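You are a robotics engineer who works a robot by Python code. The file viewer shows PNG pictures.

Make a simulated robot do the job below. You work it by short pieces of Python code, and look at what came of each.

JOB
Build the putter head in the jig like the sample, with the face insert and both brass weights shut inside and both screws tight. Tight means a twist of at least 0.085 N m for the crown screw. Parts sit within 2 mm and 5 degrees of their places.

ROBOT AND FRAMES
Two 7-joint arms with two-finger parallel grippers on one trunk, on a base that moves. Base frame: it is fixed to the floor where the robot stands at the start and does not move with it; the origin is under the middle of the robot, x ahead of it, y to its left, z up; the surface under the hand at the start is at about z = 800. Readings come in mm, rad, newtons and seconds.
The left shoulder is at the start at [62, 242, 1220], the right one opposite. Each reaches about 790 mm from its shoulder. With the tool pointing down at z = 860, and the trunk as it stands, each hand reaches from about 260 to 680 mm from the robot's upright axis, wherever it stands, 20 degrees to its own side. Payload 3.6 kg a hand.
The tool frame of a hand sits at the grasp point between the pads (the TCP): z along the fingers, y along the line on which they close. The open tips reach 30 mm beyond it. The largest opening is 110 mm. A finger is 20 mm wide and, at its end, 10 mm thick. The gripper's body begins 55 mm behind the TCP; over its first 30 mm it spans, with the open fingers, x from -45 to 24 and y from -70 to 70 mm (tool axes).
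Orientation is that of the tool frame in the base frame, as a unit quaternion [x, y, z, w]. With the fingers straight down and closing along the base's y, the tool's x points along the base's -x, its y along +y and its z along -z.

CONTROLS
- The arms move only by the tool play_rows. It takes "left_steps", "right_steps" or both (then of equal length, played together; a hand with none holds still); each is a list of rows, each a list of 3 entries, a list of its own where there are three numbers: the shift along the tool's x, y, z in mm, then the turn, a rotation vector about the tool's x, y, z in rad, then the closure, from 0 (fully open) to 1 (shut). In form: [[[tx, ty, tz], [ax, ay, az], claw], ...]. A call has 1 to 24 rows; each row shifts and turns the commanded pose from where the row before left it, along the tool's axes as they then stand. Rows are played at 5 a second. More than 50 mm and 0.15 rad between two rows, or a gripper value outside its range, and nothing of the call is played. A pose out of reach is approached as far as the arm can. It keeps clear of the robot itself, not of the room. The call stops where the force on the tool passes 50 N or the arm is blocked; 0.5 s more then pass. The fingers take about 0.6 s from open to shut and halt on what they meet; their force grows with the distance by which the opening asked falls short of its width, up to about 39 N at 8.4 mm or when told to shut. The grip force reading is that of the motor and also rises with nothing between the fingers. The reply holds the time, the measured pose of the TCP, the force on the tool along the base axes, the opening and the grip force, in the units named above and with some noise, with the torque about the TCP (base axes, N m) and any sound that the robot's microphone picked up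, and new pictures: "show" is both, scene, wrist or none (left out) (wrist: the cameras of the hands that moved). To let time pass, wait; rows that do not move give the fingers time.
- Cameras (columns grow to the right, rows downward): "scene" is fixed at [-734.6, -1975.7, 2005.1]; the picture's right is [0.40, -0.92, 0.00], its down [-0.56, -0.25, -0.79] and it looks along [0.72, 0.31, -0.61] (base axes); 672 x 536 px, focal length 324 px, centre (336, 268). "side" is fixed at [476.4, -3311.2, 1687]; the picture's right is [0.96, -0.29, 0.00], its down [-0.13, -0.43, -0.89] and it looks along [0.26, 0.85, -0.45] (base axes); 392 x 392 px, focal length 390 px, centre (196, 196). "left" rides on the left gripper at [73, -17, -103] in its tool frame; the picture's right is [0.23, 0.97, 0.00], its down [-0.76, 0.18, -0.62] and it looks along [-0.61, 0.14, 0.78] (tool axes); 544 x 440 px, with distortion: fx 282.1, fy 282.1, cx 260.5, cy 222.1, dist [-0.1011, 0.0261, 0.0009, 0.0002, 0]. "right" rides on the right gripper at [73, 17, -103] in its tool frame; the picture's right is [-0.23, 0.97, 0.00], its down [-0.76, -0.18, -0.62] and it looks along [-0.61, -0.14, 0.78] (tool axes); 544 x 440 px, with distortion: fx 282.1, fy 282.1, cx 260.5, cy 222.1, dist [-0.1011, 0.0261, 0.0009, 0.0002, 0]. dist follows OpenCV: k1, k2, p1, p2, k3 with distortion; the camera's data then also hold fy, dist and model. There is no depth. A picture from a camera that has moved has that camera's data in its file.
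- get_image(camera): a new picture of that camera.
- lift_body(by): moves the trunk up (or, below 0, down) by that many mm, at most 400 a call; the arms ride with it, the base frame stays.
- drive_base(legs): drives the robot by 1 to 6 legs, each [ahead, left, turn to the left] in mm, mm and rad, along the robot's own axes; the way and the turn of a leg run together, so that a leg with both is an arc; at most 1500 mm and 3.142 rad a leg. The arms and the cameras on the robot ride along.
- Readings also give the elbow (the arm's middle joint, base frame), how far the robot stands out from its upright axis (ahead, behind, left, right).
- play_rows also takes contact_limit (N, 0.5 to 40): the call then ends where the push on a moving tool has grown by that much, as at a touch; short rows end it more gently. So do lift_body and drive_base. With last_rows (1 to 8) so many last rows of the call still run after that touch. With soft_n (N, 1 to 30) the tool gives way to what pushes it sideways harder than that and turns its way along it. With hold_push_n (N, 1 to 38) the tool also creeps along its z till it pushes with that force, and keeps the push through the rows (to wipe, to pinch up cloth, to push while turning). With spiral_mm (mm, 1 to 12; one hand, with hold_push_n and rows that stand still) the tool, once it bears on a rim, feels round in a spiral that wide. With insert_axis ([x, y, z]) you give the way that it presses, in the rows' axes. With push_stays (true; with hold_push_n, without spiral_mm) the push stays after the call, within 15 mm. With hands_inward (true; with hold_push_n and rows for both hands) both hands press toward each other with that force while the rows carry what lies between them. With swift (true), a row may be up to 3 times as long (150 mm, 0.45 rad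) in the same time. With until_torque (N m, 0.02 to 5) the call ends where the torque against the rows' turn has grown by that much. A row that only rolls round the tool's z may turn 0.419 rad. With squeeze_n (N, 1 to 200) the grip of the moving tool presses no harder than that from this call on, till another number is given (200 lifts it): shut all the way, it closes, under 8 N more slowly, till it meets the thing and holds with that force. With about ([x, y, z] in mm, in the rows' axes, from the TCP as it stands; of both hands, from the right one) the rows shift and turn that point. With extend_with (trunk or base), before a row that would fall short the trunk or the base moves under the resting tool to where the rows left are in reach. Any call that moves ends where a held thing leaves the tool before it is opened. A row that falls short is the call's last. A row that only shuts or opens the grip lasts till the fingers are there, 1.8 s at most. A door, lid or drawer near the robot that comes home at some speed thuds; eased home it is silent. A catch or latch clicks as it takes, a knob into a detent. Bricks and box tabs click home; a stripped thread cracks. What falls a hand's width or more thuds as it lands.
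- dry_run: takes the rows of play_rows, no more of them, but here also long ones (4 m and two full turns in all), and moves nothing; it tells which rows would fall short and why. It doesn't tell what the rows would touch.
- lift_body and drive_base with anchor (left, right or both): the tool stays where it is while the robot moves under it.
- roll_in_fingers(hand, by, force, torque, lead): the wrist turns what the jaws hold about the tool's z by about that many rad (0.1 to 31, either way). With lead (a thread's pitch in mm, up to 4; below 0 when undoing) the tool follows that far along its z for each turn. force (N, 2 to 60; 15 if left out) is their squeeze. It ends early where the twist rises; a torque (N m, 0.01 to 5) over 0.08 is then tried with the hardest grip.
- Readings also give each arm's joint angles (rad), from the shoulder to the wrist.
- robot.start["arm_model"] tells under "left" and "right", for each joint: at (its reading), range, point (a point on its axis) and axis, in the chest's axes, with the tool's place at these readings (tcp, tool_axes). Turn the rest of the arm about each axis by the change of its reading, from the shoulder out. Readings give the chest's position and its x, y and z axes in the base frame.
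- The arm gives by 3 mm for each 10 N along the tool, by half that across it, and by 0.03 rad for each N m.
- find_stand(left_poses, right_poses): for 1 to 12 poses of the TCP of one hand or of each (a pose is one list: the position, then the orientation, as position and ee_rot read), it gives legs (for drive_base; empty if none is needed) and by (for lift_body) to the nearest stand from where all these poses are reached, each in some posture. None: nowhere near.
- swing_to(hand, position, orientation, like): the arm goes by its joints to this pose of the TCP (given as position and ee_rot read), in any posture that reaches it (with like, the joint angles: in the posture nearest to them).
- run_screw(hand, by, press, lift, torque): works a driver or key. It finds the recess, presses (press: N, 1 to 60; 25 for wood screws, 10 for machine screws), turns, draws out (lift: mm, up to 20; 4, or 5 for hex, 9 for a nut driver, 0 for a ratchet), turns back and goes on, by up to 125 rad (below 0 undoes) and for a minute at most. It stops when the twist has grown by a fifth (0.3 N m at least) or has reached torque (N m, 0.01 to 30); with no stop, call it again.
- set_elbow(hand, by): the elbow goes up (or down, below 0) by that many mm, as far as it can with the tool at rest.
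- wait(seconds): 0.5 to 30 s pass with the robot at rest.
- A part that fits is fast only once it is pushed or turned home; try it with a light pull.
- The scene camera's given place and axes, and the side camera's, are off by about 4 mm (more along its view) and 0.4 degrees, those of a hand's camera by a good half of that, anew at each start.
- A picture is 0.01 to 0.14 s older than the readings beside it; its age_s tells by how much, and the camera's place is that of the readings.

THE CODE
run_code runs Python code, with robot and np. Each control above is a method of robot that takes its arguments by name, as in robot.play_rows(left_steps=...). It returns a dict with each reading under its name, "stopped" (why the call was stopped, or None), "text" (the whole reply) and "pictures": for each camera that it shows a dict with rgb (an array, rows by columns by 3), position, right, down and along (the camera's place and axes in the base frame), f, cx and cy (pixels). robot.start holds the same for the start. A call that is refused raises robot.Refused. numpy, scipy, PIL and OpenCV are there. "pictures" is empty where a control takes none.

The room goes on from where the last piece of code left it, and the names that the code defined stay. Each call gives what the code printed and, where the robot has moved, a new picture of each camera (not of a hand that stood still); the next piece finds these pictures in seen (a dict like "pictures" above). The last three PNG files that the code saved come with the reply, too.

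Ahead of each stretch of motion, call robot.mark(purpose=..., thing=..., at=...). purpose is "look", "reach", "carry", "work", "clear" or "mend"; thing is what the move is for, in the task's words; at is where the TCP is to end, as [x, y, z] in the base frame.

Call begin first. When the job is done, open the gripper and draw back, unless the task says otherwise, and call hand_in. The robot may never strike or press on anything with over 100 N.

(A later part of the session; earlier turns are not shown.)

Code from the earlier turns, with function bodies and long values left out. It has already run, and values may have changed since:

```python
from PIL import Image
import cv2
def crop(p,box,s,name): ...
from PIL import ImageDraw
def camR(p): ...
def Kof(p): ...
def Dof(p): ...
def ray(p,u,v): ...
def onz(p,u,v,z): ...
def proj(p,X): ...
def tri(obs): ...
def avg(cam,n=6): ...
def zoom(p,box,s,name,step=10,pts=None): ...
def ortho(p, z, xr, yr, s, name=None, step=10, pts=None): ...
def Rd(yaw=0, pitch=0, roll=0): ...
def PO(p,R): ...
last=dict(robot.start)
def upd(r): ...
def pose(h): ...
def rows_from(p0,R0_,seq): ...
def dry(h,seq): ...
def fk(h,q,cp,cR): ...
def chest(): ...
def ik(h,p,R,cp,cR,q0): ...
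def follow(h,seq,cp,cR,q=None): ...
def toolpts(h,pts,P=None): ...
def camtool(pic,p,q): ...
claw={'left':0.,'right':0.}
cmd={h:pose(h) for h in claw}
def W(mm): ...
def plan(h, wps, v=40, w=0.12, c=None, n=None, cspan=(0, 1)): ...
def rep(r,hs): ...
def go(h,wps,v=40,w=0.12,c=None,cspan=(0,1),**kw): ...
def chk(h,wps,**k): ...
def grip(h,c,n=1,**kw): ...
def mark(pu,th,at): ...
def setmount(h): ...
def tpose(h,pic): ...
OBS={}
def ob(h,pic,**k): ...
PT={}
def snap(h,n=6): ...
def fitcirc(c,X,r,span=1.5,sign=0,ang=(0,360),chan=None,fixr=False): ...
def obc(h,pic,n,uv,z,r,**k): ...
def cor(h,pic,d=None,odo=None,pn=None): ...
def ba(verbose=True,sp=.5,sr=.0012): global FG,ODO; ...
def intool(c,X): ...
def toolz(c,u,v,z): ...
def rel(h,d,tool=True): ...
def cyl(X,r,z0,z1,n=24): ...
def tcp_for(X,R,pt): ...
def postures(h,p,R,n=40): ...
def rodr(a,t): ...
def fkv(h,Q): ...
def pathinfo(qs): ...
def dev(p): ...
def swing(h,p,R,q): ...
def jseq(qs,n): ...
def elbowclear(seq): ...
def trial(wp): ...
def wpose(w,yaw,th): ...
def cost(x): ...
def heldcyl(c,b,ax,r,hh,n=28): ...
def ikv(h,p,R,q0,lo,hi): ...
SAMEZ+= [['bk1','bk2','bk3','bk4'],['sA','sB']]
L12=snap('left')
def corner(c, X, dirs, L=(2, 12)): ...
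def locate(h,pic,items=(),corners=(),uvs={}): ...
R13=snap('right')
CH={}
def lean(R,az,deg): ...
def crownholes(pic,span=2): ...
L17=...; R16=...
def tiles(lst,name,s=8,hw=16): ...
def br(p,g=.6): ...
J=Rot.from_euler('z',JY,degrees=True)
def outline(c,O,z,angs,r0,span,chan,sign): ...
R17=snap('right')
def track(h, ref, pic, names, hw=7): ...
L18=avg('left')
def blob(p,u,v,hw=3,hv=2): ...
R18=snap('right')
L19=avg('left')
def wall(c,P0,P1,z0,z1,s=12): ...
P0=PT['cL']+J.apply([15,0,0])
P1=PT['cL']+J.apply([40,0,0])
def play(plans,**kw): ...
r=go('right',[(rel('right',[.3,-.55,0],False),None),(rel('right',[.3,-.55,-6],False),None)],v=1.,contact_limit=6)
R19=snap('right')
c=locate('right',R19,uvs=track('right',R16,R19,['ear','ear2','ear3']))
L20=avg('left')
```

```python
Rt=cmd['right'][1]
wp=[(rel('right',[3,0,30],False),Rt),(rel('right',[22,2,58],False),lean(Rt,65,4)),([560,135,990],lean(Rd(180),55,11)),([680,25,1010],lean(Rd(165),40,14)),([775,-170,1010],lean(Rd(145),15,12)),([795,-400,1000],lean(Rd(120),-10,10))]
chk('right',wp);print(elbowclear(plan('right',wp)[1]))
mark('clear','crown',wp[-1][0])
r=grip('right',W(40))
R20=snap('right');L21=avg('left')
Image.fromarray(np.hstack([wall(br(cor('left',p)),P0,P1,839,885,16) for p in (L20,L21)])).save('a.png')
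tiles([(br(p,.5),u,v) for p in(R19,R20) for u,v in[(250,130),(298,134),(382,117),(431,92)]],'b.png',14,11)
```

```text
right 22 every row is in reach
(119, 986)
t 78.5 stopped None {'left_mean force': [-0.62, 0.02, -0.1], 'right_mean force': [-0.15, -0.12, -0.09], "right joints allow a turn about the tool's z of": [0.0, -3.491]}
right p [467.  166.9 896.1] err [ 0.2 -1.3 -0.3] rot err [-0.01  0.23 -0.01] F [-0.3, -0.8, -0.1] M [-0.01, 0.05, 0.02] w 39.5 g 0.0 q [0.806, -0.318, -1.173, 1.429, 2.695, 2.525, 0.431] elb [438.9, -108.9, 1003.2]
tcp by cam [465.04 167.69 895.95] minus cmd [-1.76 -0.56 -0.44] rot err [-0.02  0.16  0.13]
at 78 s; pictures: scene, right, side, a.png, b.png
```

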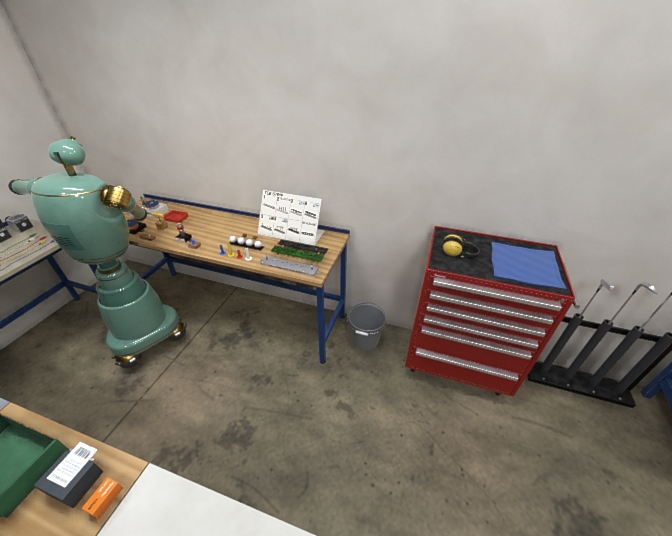

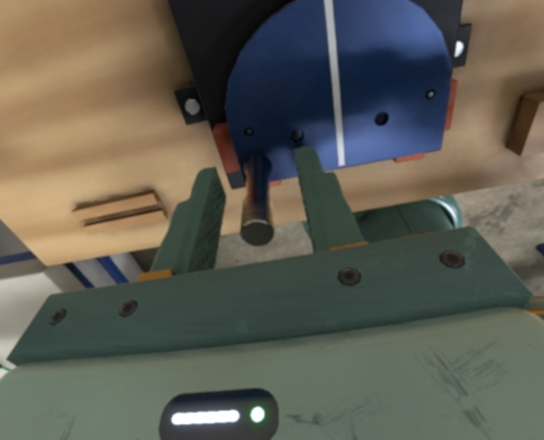

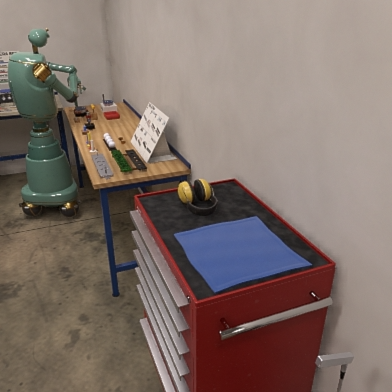

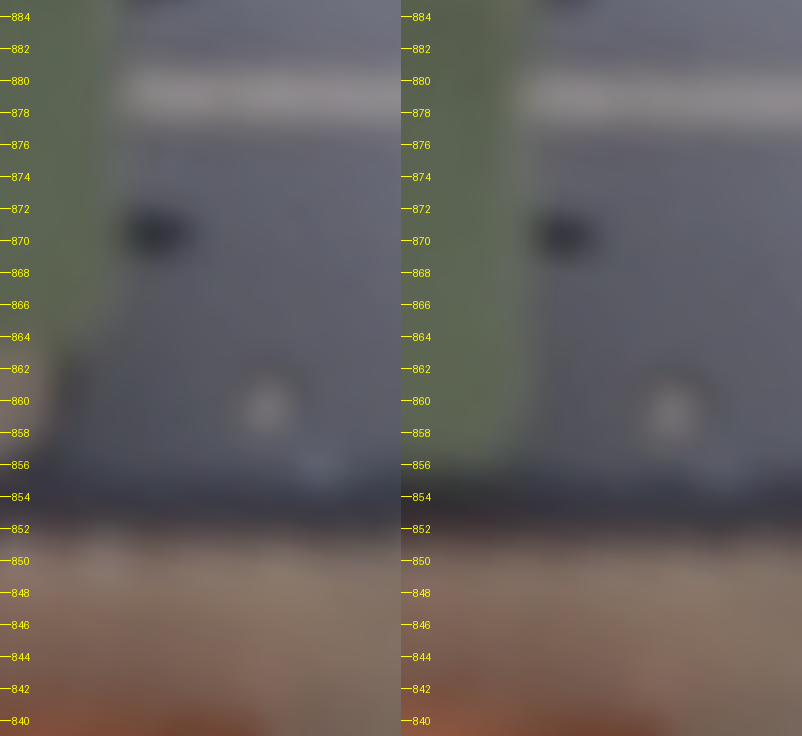

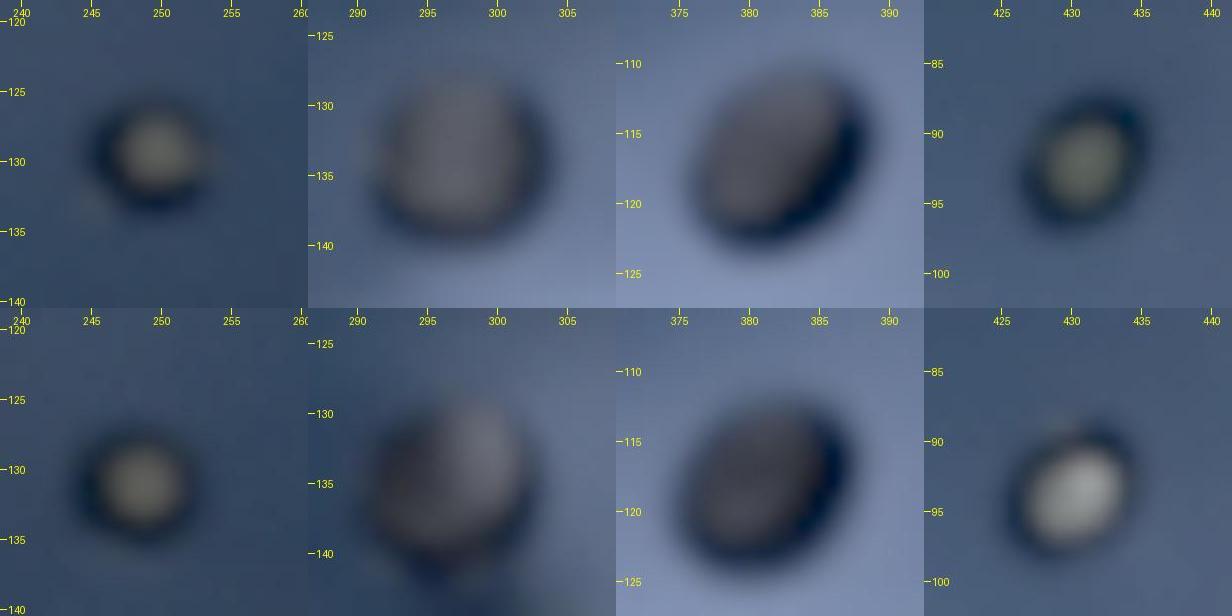

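```python
r=go('right',wp)
Rs=Rd(-70)
wl=[([490,220,985],Rd(-80,16)),([480,90,975],Rd(-74,4))]
wl2=[([457,-35,915],Rs),([453,-50,872],Rs)]
chk('left',wl+wl2+[([453,-50,843],Rs)])
mark('reach','crown screw',[453,-50,844])
r=go('left',wl,c=W(45))
L22=snap('left')
r=go('left',wl2,c=W(26),v=32)
L23=snap('left');c=cor('left',L23)
zoom(L22,(150,20,420,240),4.5,'a.png');zoom(c,(200,90,340,240),7,'b.png',pts=cyl(PT['sA'],5,813,819,12)+[PT[k] for k in('bk1','bk2','bk3','bk4','sB')])
```

```text
t 83.2 stopped None {"right joints allow a turn about the tool's z of": [3.491, -3.142]}
right p [ 795.9 -402.4 1001.8] err [ 0.9 -2.4  1.8] rot err [-0.21 -0.16  0.11] F [0.3, 0.0, -0.6] M [-0.01, 0.01, 0.01] w 39.5 g 0.1 q [0.911, 0.578, -0.044, 1.323, 2.576, 2.56, 0.047] elb [505.5, -394.3, 1060.2]
left 15 every row is in reach
t 85.5 stopped None {"left joints allow a turn about the tool's z of": [4.363, -2.269]}
left p [479.8  89.3 973.9] err [-0.2 -0.7 -1.1] rot err [ 0.38 -0.45 -0.04] F [-0.2, -0.4, -0.5] M [0.0, -0.03, 0.0] w 46.2 g 0.0 q [1.328, 0.517, -1.424, 2.251, 1.977, -2.061, 0.92] elb [432.9, 385.4, 1123.7]
tcp by cam [479.42  90.57 973.57] minus cmd [-0.58  0.57 -1.43] rot err [ 0.33 -0.27 -0.05]
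t 87.5 stopped None {"left joints allow a turn about the tool's z of": [4.189, -1.92]}
left p [452.3 -49.6 872.5] err [-0.7  0.4  0.5] rot err [ 0.16  0.03 -0.05] F [-0.7, 0.9, -0.1] M [-0.02, -0.02, 0.0] w 26.0 g 0.1 q [1.136, 0.033, -1.641, 1.871, 1.696, -2.033, 1.121] elb [455.7, 240.7, 1053.4]
tcp by cam [452.12 -48.83 873.91] minus cmd [-0.88  1.17  1.91] rot err [ 0.13 -0.04 -0.06]
at 87 s; pictures: scene, right, left, side, a.png, b.png
```

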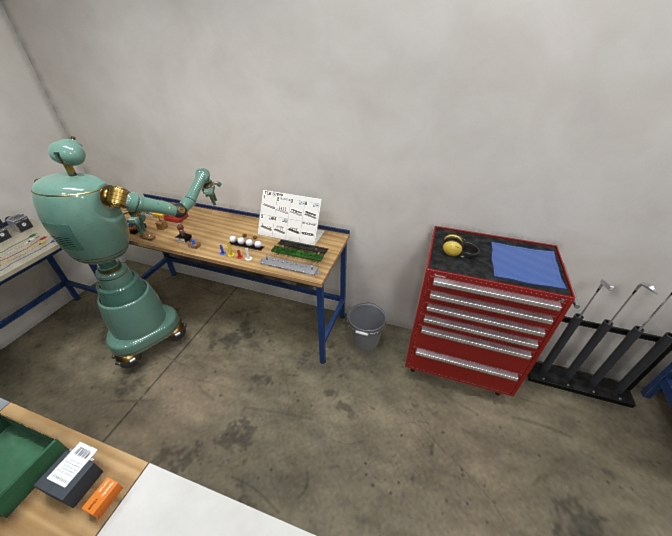

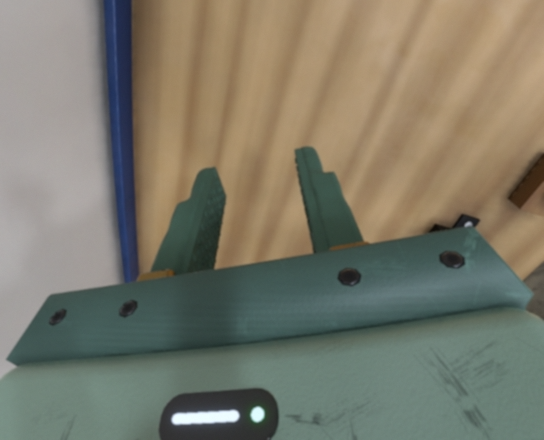

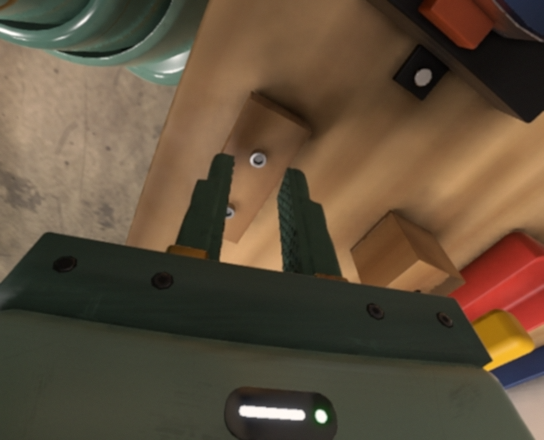

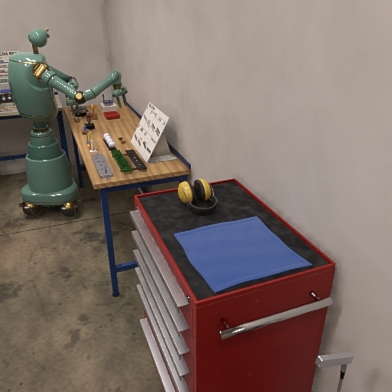

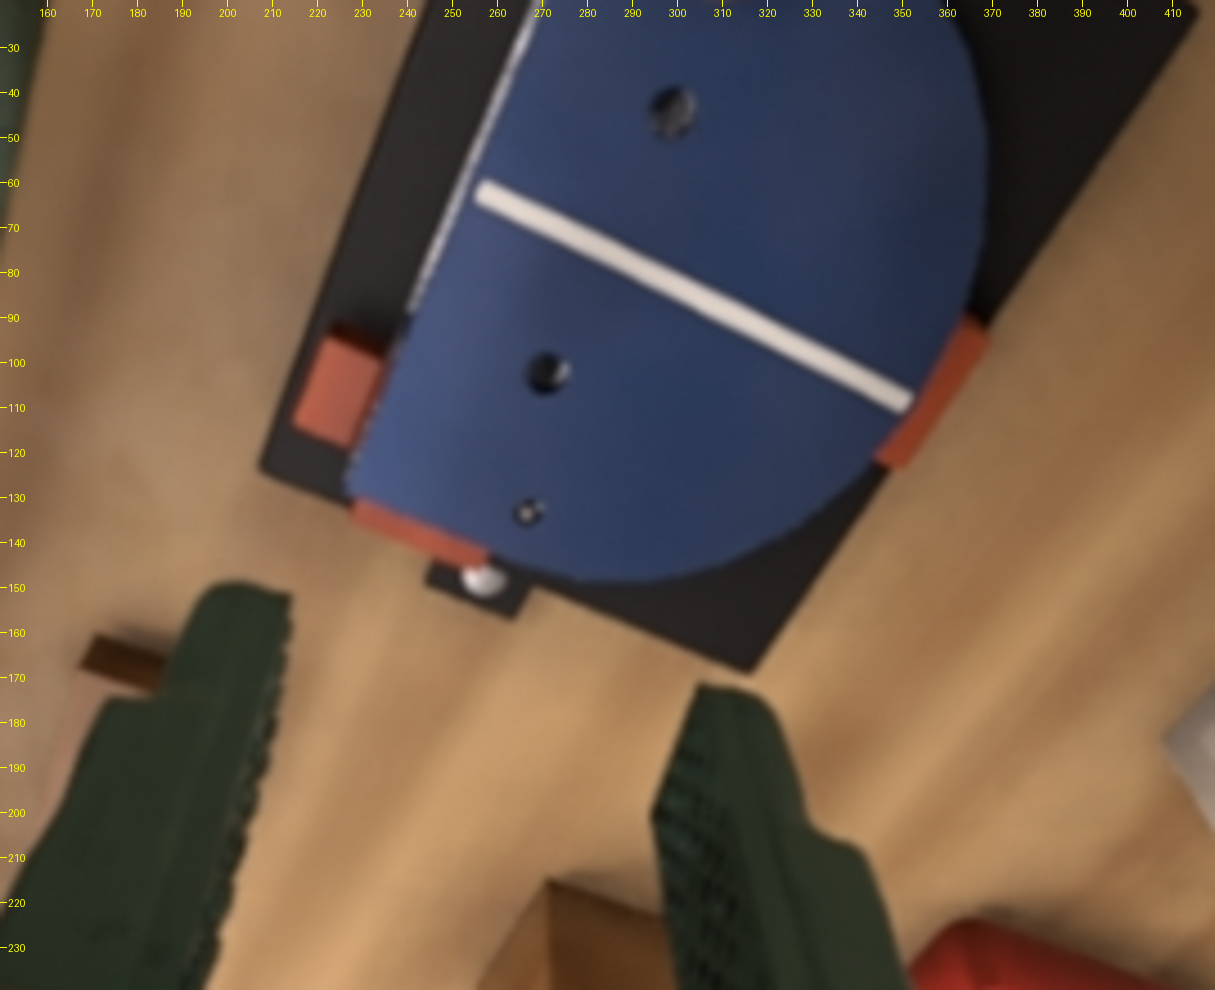

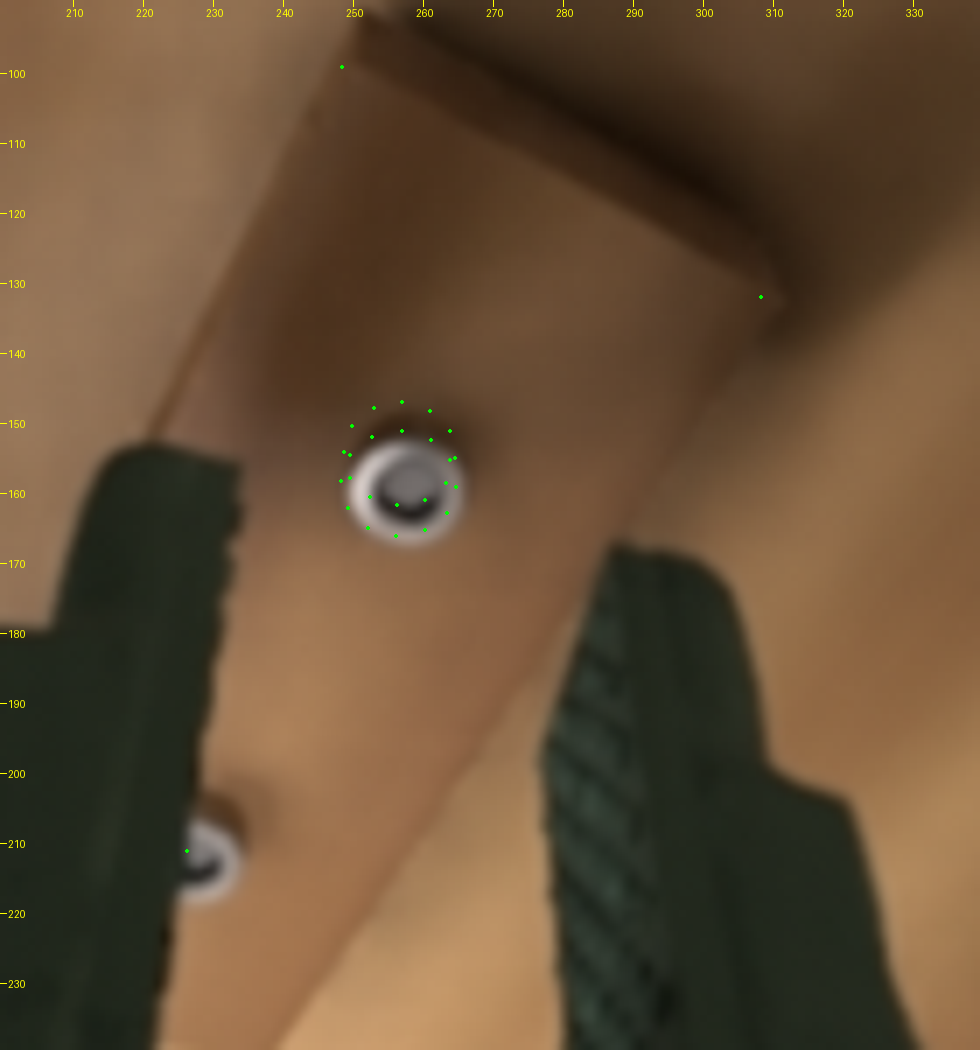

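```python
tiles([(br(L23),420,96),(br(L23),396,80),(br(L23),527,120),(br(L23),236,238),(br(L23),392,212),(br(L23),415,258),(br(L23),420,290),(br(L23),448,272)],'a.png',10)
```

```text
at 87 s; pictures: a.png
```

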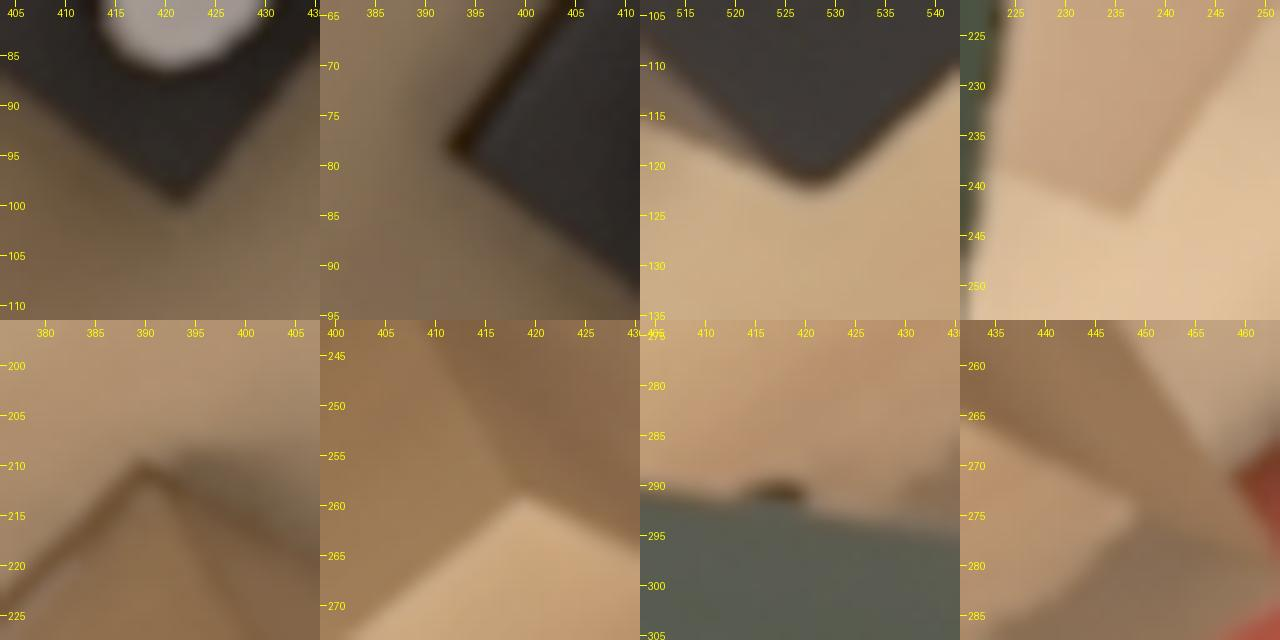

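```python
ob('left',L23,ear3=(421.7,100.2),jr=(528,123.3),bk1=(236.3,243.5),kb0=(389.7,209.5),kb1=(418.5,258.7),bk3=(249.7,98.7),bk2=(310.5,131.5),sB=(227.5,212.8))
obc('left',L23,'sA',(257.5,159.8),819,5,chan=(0,0,1),sign=-1,span=.9)
ob('left',L22,jr=(316.3,169.7),ear3=(263.8,157.3),jc=(416,21.7),bk3=(166.7,167.7),kb1=(270.8,214.7) )
OBS['kb1'].pop();ob('left',L22,kb0=(270.8,214.7),HL=(298.8,44.4),HR=(271.3,102.4))
ob('left',L12,bk1=(204.3,87.7))
ba(['sA','sB','bk1','bk2','bk3','kb0','kb1','kh','hL','hR','w1'],sp=.8);ZB=PT['pkL'][2]
c=cor('left',L23);print(c['tcp'][0]-cmd['left'][0]);c2=cor('left',L22);print(onz(c2,298.8,44.4,ZB+4.3),onz(c2,271.3,102.4,ZB+4.3))
```

```text
sA [257.72 159.96] [453.79 -50.18 819.  ] 4.95 0.06
L [-0.02  1.65  0.29] [-0.04 -0.04 -0.29] R [-2.31  0.23  0.72] [-0.09 -0.2   0.03] fing [-0.38  0.63 -0.22] odo [-6.423e-01  9.047e-01 -2.000e-04] cost 141.7 240 sd [0.34 0.28 0.67] [0.4  0.3  0.66]
{'L0': [-0.1, 0.1, 0.9], 'L1': [0.1, -0.4, 0.1], 'L4': [0.6, -1.2, 0.6], 'L5': [-0.1, -0.9, 0.4], 'R8': [-0.5, 0.1, -0.6], 'R7': [0.3, -0.6, -0.3], 'L8': [0.3, -0.4, 0.3], 'L13': [-1.2, 0.5, -0.8], 'L22': [0.4, -0.3, 0.6], 'R16': [0.1, -0.9, 0.3], 'L15': [0.2, 1.7, 0.0], 'L2': [-0.1, 0.3, -0.3], 'L3': [0.7, -0.1, 0.0], 'R1': [0.6, 0.1, 0.2], 'R2': [-0.1, 1.3, 0.6], 'R12': [0.1, -0.4, 0.5], 'R13': [-0.3, 0.0, -0.5], 'R3': [-0.4, -0.6, -0.4], 'R4': [0.2, -0.2, -0.5], 'L23': [-0.5, 0.0, -1.1], 'L10': [-1.1, 1.0, 0.3], 'L11': [0.5, 2.3, -0.7], 'L12': [0.1, -0.5, 0.1]}
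hL [479.9 144.8 850.5] [0.3 0.3 0.7] [0.3, 0.2, 0.1, 0.2, 0.2, 0.0, 0.4, 0.2]
hR [483.6 101.  850.5] [0.3 0.4 0.7] [0.3, 0.1, 0.1]
w1 [ 512.9 -157.1  813.3] [0.6 1.2 2. ] [0.2, 0.1]
sA [452.2 -48.4 822.1] [0.4 0.5 1. ] [0.2, 0.1, 0.1]
bk1 [ 478.  -118.3  816.1] [0.4 0.6 1. ] [0.5, 0.1, 0.3, 0.4, 0.0]
bk2 [469.6 -18.8 816.1] [0.4 0.4 1. ] [0.4, 0.3, 0.3]
bk3 [430.1 -22.5 816.1] [0.3 0.4 1. ] [0.4, 0.3, 0.1, 0.1]
kb1 [565.5 -35.3 854.4] [0.7 0.5 1. ] [0.1, 0.2, 0.0]
kh [594.3 -59.6 852. ] [2.3 2.3 3.8] [0.0, 0.0]
kb0 [566.3 -35.3 801. ] [0.6 0.5 1.1] [0.1, 0.3, 0.2, 0.2]
sB [456.2 -92.6 822.1] [0.4 0.6 1. ] [0.2, 0.2, 0.3]
[-1.36527886  1.1721941   0.84620549]
[480.35080547 144.81951072 854.73295815] [484.47419266 101.19347028 854.73295815]
at 87 s; pictures: none, as the robot has not moved
```

```python
g=np.array([453.5,-49.4,846.6]);mark('reach','crown screw',g)
r=go('left',[(g+[0,0,12],Rs),(g,Rs)],v=5,c=W(20),contact_limit=4)
L24=snap('left');c=locate('left',L24,[('sA',5,dict(chan=(0,0,1),sign=-1,span=1.2))],uvs=track('left',L23,L24,['ear3']))
print(intool(c,PT['sA']))
zoom(c,(225,140,295,210),10,'a.png',5,pts=cyl(PT['sA'],5,816.1,822.1,12))
```

```text
t 89.7 stopped stopped in row 8 (left hand): the force on the tool changed by as much as was asked; the commanded pose now lies on the row's line, as far along as the tool got {"left joints allow a turn about the tool's z of": [4.014, -1.92], 'stopped in row 8 (left hand)': "the force on the tool changed by as much as was asked; the commanded pose now lies on the row's line, as far along as the tool got"}
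left p [454.  -48.6 848.7] err [0.5 0.8 0. ] rot err [ 0.13  0.19 -0.05] F [-1.0, 0.4, 2.5] M [0.01, 0.03, -0.02] w 20.3 g 0.2 q [1.084, 0.042, -1.655, 1.824, 1.616, -1.991, 1.054] elb [444.0, 239.6, 1039.1]
tcp by cam [453.49 -48.81 848.07] minus cmd [-0.01  0.59 -0.6 ] rot err [0.18 0.07 0.1 ]
tcp [452.95 -47.93 848.38] minus cmd [-0.55  1.47 -0.28] res [ 0.2  0.4 -0.2 -0.6]
[-0.26225921 -0.89113706 26.29219014]
at 90 s; pictures: scene, left, side, a.png
```

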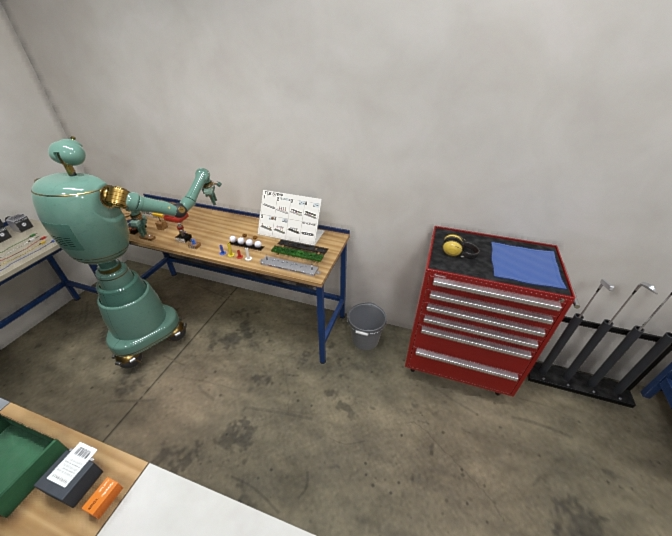

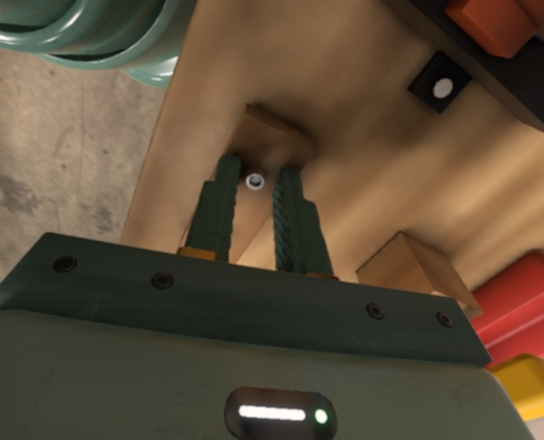

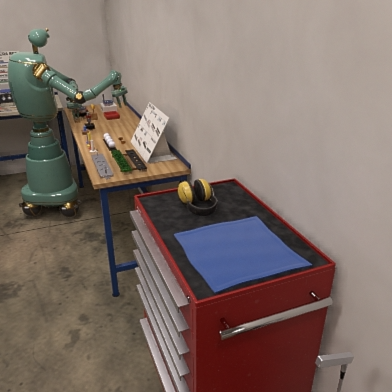

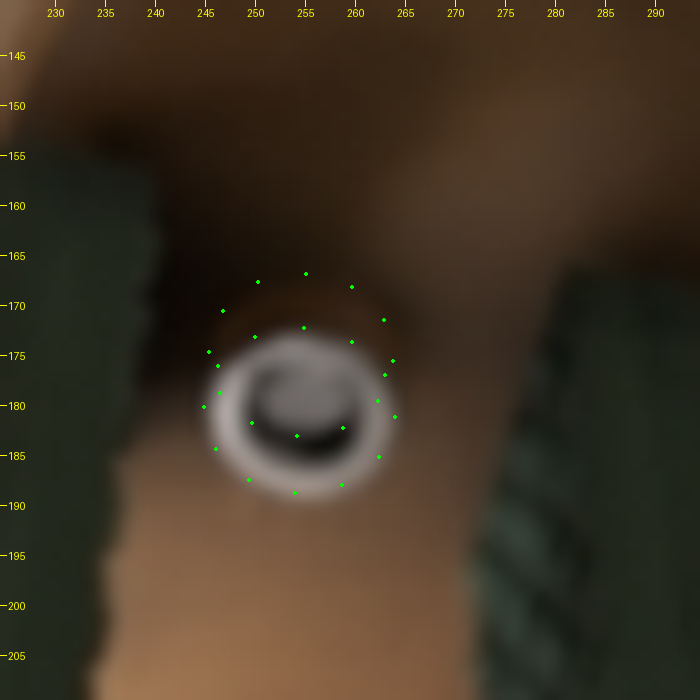

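```python
print([toolz(c,254.6,181.1,z).round(2) for z in(23,24,25,26)])
r=go('left',[(rel('left',[.3,-1.,-.7]),None)],c=W(16))
r=grip('left',1,squeeze_n=15)
L25=snap('left');c=cor('left',L25)
zoom(br(c),(225,140,295,210),10,'a.png',5)
```

```text
[array([ 1.41, -1.13, 23.  ]), array([ 0.83, -1.02, 24.  ]), array([ 0.26, -0.91, 25.  ]), array([-0.31, -0.8 , 26.  ])]
t 90.4 stopped None {"left joints allow a turn about the tool's z of": [4.014, -1.92]}
left p [451.5 -48.6 848.4] err [-1.   0.9 -1. ] rot err [ 0.13  0.19 -0.05] F [-0.3, -0.1, 0.0] M [-0.03, -0.03, 0.01] w 16.2 g 0.1 q [1.084, 0.042, -1.658, 1.831, 1.62, -1.993, 1.063] elb [444.0, 239.6, 1039.1]
t 91.4 stopped None {'left_mean force': [-0.17, -0.27, 0.05], 'right_mean force': [0.12, -0.12, 0.05], "left joints allow a turn about the tool's z of": [4.014, -1.92]}
left p [452.1 -48.6 848.4] err [-0.4  0.9 -1. ] rot err [ 0.13  0.19 -0.21] F [0.0, -0.3, 1.5] M [-0.02, 0.0, 0.01] w 8.6 g 24.2 q [1.086, 0.04, -1.656, 1.826, 1.621, -1.993, 1.059] elb [446.5, 240.5, 1039.4]
tcp by cam [452.43 -48.62 847.89] minus cmd [-0.03  0.84 -1.47] rot err [ 0.2   0.15 -0.1 ]
at 91 s; pictures: scene, left, side, a.png
```

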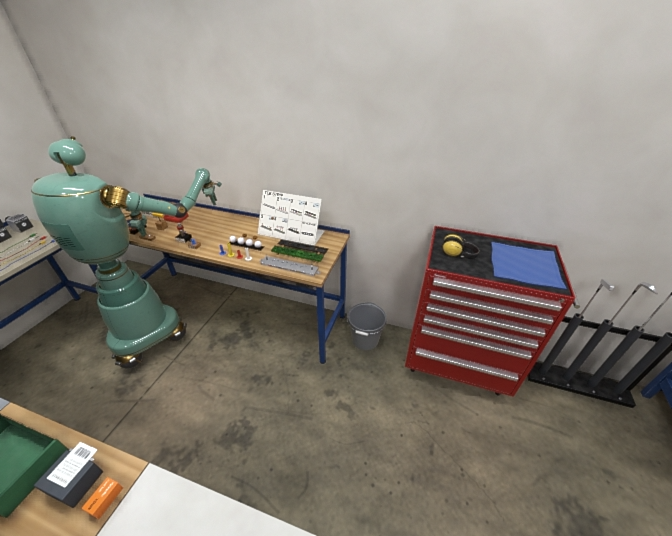

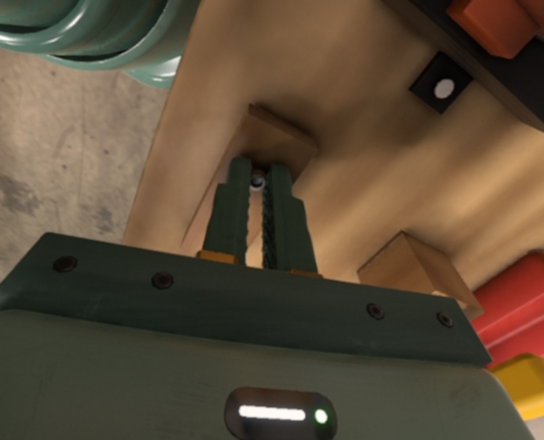

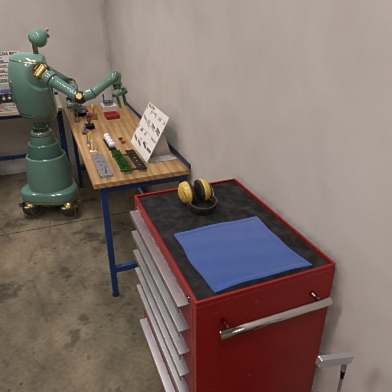

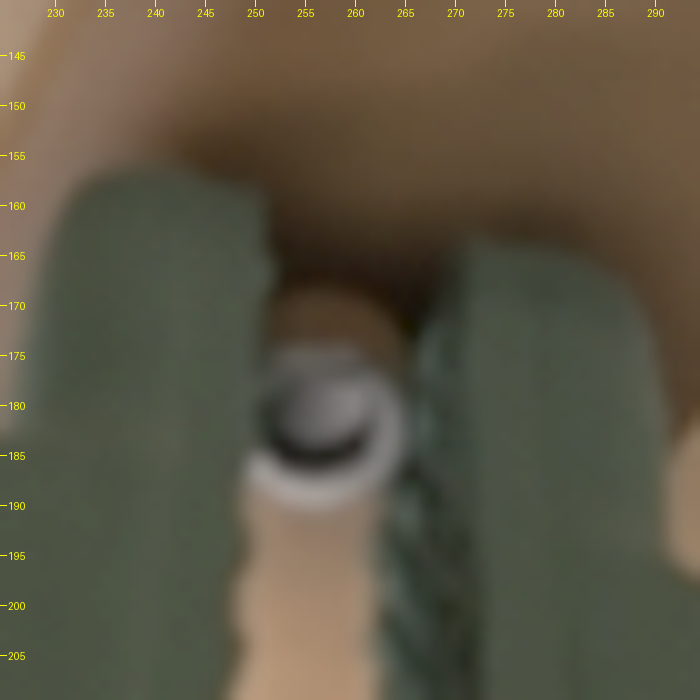

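```python
sx=toolz(c,255.9,182.1,24.2);print(sx);sx[1]=0
ZC=ZB+4.3
PT['HR']=np.array([484.1,101.3,ZC]);PT['HL']=np.array([480.3,145.0,ZC])
tp=tcp_for(PT['HR']+[0,0,23],Rs,[sx[0],0,30])+[.8,-.5,.5]
wp=[(rel('left',[0,0,12],False),Rs),(rel('left',[0,0,30],False),Rs),([460,-10,918],Rs),(tp+[-4,-22,14],Rs),(tp,Rs)]
chk('left',wp,v=25)
mark('carry','crown screw',tp-[0,0,16])
r=go('left',wp,v=25)
L26=snap('left');c=cor('left',L26)
zoom(br(c),(170,70,400,240),5.5,'a.png',10,pts=cyl(PT['HR'],3.3,ZC,ZC,8)+cyl(PT['HL'],3.3,ZC,ZC,8)+[PT['jr']]);zoom(br(c),(235,140,285,195),16,'b.png',5)
```

```text
[ 0.29332181 -0.21154081 24.2       ]
left 11 every row is in reach
t 94.2 stopped None {"left joints allow a turn about the tool's z of": [4.189, -2.094]}
left p [484.  100.4 906.9] err [-1.  -0.1 -1.3] rot err [ 0.16  0.03 -0.21] F [0.0, -0.3, -1.0] M [0.0, 0.06, 0.04] w 8.6 g 23.7 q [1.199, 0.515, -1.497, 2.149, 1.801, -2.035, 0.885] elb [417.6, 382.5, 1086.6]
tcp by cam [484.44 100.75 908.26] minus cmd [-0.56  0.22  0.02] rot err [ 0.08 -0.03 -0.11]
at 94 s; pictures: scene, left, side, a.png, b.png
```

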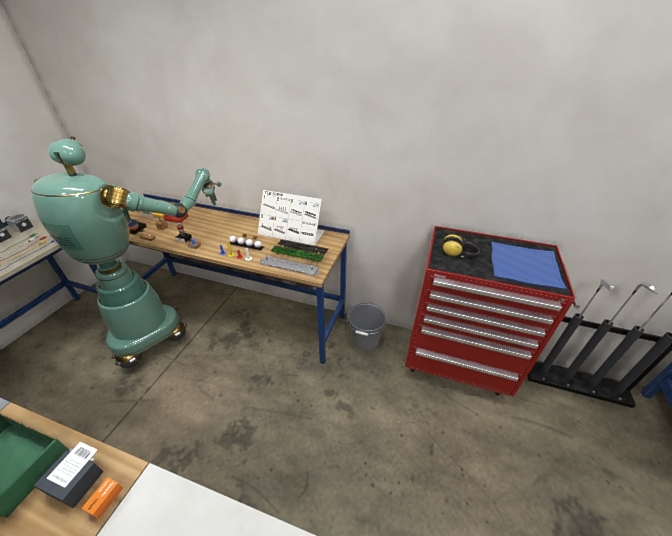

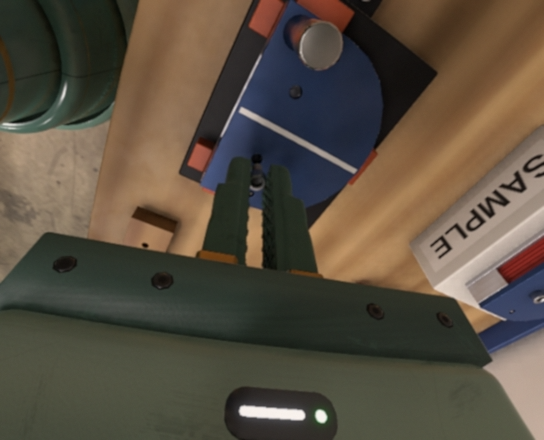

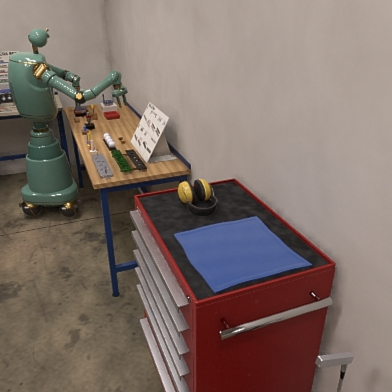

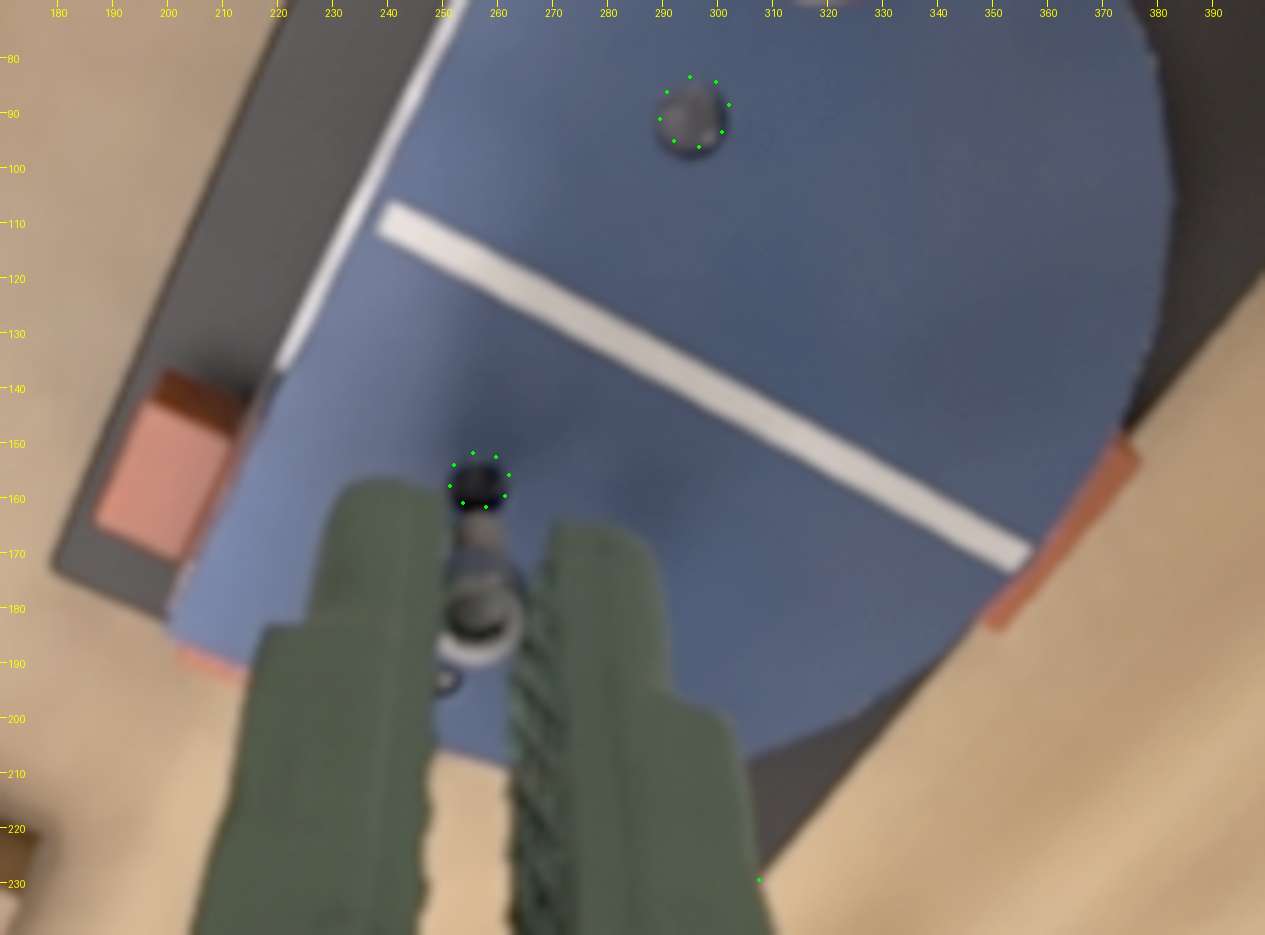

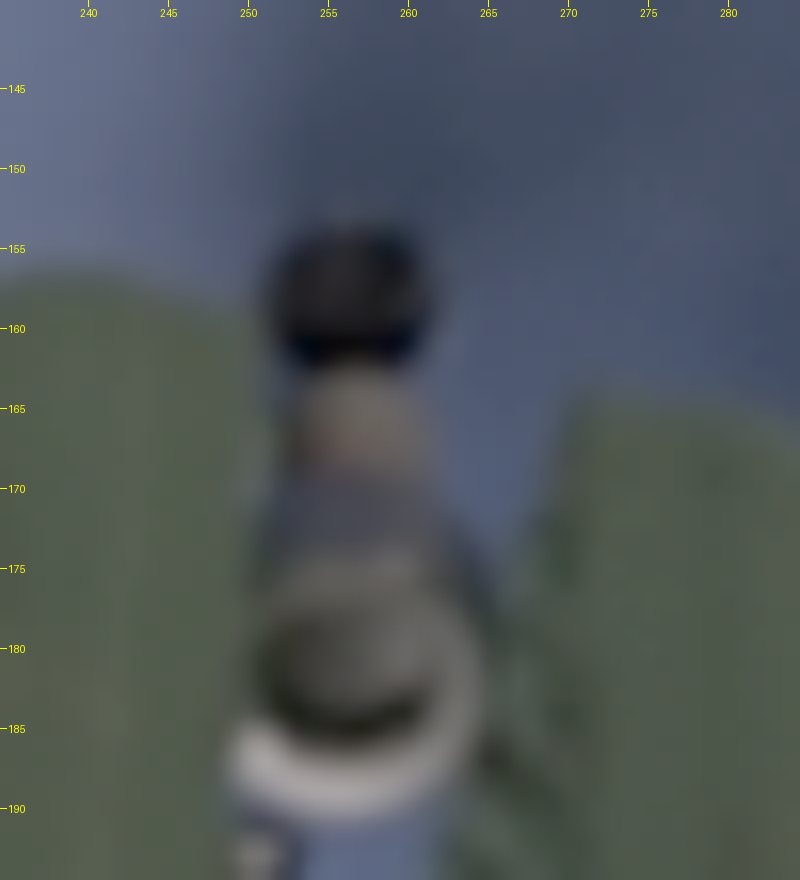

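```python
ob('left',L22,S1=(255.8,61.5),S2=(351.2,109.8),jf=(206.6,123.7))
ob('left',L26,S1=(238.9,108.8),S2=(355.5,171.2),HL=(295.3,91.8),HR=(256.4,158.3),jf=(178.3,173))
SAMEZ.append(['HL','HR','S1','S2'])
ba(['HL','HR','S1','S2','hL','hR'],sp=.8);ZB=PT['pkL'][2];ZC=PT['HR'][2]
c=cor('left',L26);print('hole in tool',intool(c,PT['HR']),c['tcp'][0]-cmd['left'][0])
sx=toolz(c,255.8,182.4,24.2);print(sx)
for z in (38,40,42,44,46): print(z,proj(c,c['tcp'][0]+c['tcp'][1].apply([sx[0]+2.8,-.6,z])))
```

```text
L [-0.01  1.65  0.28] [-0.05 -0.04 -0.29] R [-2.3   0.23  0.72] [-0.09 -0.2   0.03] fing [-0.38  0.64 -0.21] odo [-5.986e-01  8.110e-01 -1.000e-04] cost 146.6 249 sd [0.34 0.28 0.67] [0.4  0.3  0.66]
{'L0': [-0.1, 0.1, 0.9], 'L1': [0.2, -0.5, 0.1], 'L4': [0.6, -1.2, 0.6], 'L5': [-0.1, -0.9, 0.4], 'R8': [-0.5, 0.1, -0.6], 'R7': [0.3, -0.6, -0.3], 'L8': [0.3, -0.4, 0.3], 'L13': [-1.2, 0.5, -0.8], 'L22': [0.5, -0.4, 0.5], 'R16': [0.1, -1.0, 0.3], 'L15': [0.2, 1.7, 0.0], 'L2': [-0.1, 0.3, -0.3], 'L3': [0.7, -0.1, 0.0], 'R1': [0.6, 0.1, 0.2], 'R2': [-0.1, 1.3, 0.6], 'R12': [0.1, -0.4, 0.5], 'R13': [-0.3, 0.0, -0.5], 'R3': [-0.4, -0.6, -0.4], 'R4': [0.2, -0.2, -0.5], 'L23': [-0.4, -0.0, -1.1], 'L10': [-1.1, 0.9, 0.3], 'L11': [0.5, 2.3, -0.7], 'L12': [0.1, -0.6, 0.1], 'L26': [-0.3, 0.6, 0.0]}
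hL [479.9 144.7 850.5] [0.3 0.3 0.7] [0.3, 0.3, 0.1, 0.2, 0.2, 0.0, 0.4, 0.2]
hR [483.6 100.9 850.5] [0.3 0.4 0.7] [0.3, 0.1, 0.1]
HL [480.6 144.6 853.9] [0.8 0.5 4.1] [0.2, 0.1]
HR [484.5 100.7 853.9] [0.9 1.3 4.1] [0.3, 0.2]
S1 [460.3 120.5 853.9] [0.4 0.9 4.1] [0.1, 0.1]
S2 [541.3 127.6 853.9] [2.  0.8 4.1] [0.4, 0.3]
hole in tool [-7.16288613e-01  4.97166447e-02  5.43608242e+01] [-0.81321605  0.79037859  0.03582657]
[ 0.11629202 -0.22367732 24.2       ]
38 [[256.59771424 165.22605895]]
40 [[256.63825235 163.5726951 ]]
42 [[256.6779975  161.95328221]]
44 [[256.71697191 160.36681557]]
46 [[256.75519702 158.81232839]]
at 94 s; pictures: none, as the robot has not moved
```

```python
ZC=ZB+4.3
for n in('HL','HR','S1','S2'): PT[n]=np.mean([onz(cor(h,p),u,v,ZC) for h,p,u,v in OBS[n]],0);print(n,PT[n].round(2))
print(intool(c,onz(c,256.4,158.3,ZC)))
r=go('left',[(rel('left',[-.4,.1,9]),None)],v=4,contact_limit=3)
L27=snap('left');c=locate('left',L27,uvs=track('left',L26,L27,['S1','S2','HL','jf']));print('hole in tool',intool(c,PT['HR']))
zoom(br(c),(235,140,285,195),14,'b.png',5,pts=cyl(PT['HR'],3.3,ZC,ZC,12))
```

```text
HL [480.41 144.69 854.74]
HR [484.35 101.05 854.74]
S1 [460.26 120.68 854.74]
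S2 [540.85 127.75 854.74]
[-0.37445051 -0.14837658 53.52482462]
t 95.7 stopped None {"left joints allow a turn about the tool's z of": [4.189, -2.094]}
left p [485.  100.5 899. ] err [-0.2  0.3 -0.2] rot err [ 0.16  0.03 -0.21] F [0.4, 0.4, 0.5] M [-0.03, -0.03, -0.02] w 8.6 g 24.3 q [1.175, 0.515, -1.501, 2.133, 1.768, -2.023, 0.864] elb [413.9, 383.1, 1080.8]
tcp by cam [485.03 102.18 899.29] minus cmd [-0.2   2.    0.06] rot err [ 0.05 -0.04 -0.13]
tcp [484.91 101.39 898.84] minus cmd [-0.32  1.21 -0.39] res [-0.5 -0.3 -0.1 -0.3  5.8  3.8 -0.2 -0.3]
hole in tool [-0.17307049 -0.68171863 44.1001657 ]
at 96 s; pictures: scene, left, side, b.png
```

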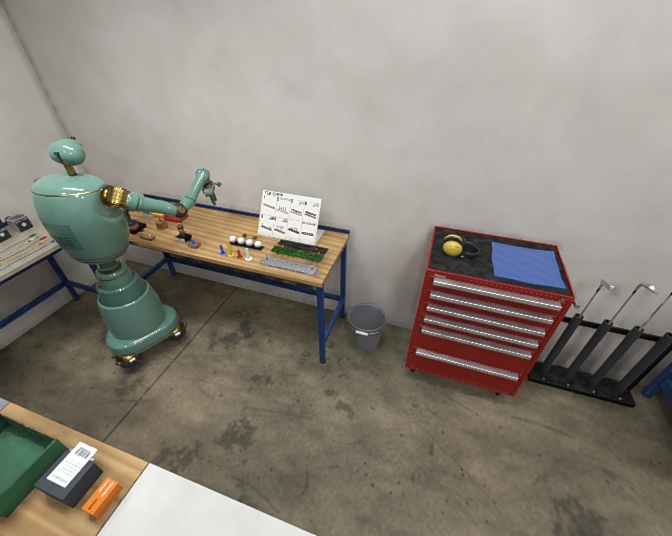

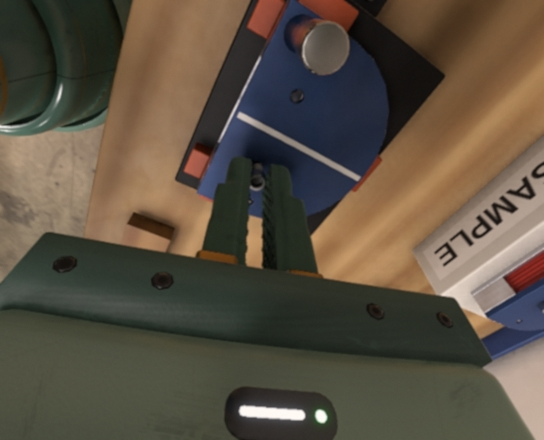

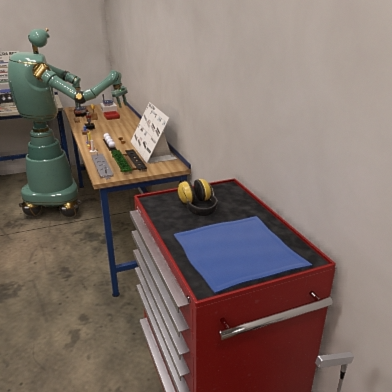

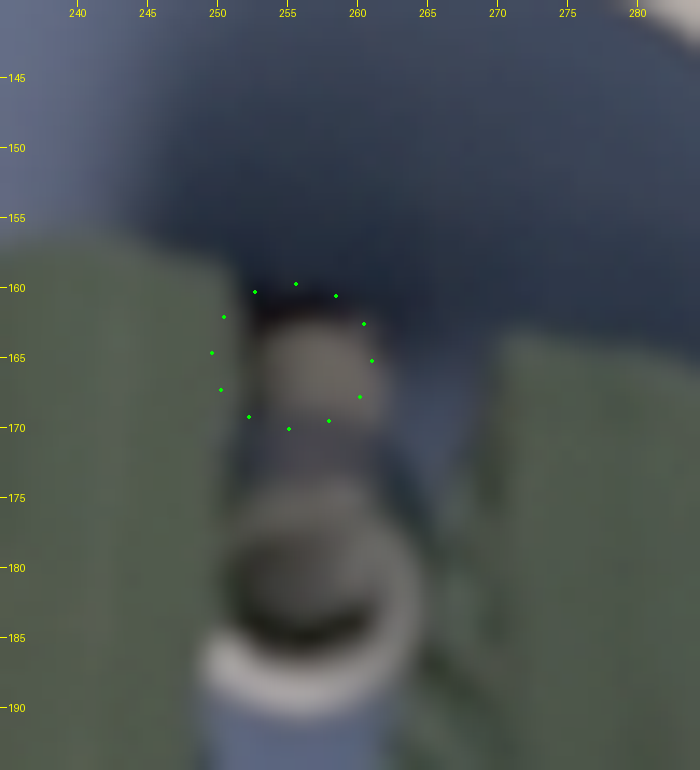

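```python
r=go('left',[(rel('left',[-.2,-.7,1]),None),(rel('left',[-.2,-.7,12.5]),None)],v=1.5,contact_limit=3)
L28=snap('left');c=locate('left',L28,uvs=track('left',L26,L28,['S1','S2','jf']));print('hole in tool',intool(c,PT['HR']))
zoom(br(c),(235,140,285,195),14,'b.png',5,pts=cyl(PT['HR'],3.3,ZC,ZC,12))
```

```text
t 98.2 stopped stopped in row 10 (left hand): the force on the tool changed by as much as was asked; the commanded pose now lies on the row's line, as far along as the tool got {"left joints allow a turn about the tool's z of": [4.014, -2.094], 'stopped in row 10 (left hand)': "the force on the tool changed by as much as was asked; the commanded pose now lies on the row's line, as far along as the tool got"}
left p [484.1 100.8 890.3] err [-0.5  1.   0. ] rot err [ 0.09 -0.07 -0.21] F [-0.7, -0.3, 1.1] M [0.02, 0.03, -0.01] w 8.6 g 24.0 q [1.152, 0.511, -1.506, 2.119, 1.735, -2.011, 0.848] elb [410.7, 382.8, 1074.9]
tcp by cam [483.34 101.13 889.29] minus cmd [-1.3   1.38 -1.01] rot err [ 0.06 -0.04 -0.22]
tcp [483.88 101.2  890.14] minus cmd [-0.76  1.45 -0.15] res [-0.1  0.2  0.2 -0.2 -0.1 -0.1]
hole in tool [-0.3322405   0.35359862 35.39425872]
at 98 s; pictures: scene, left, side, b.png
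```

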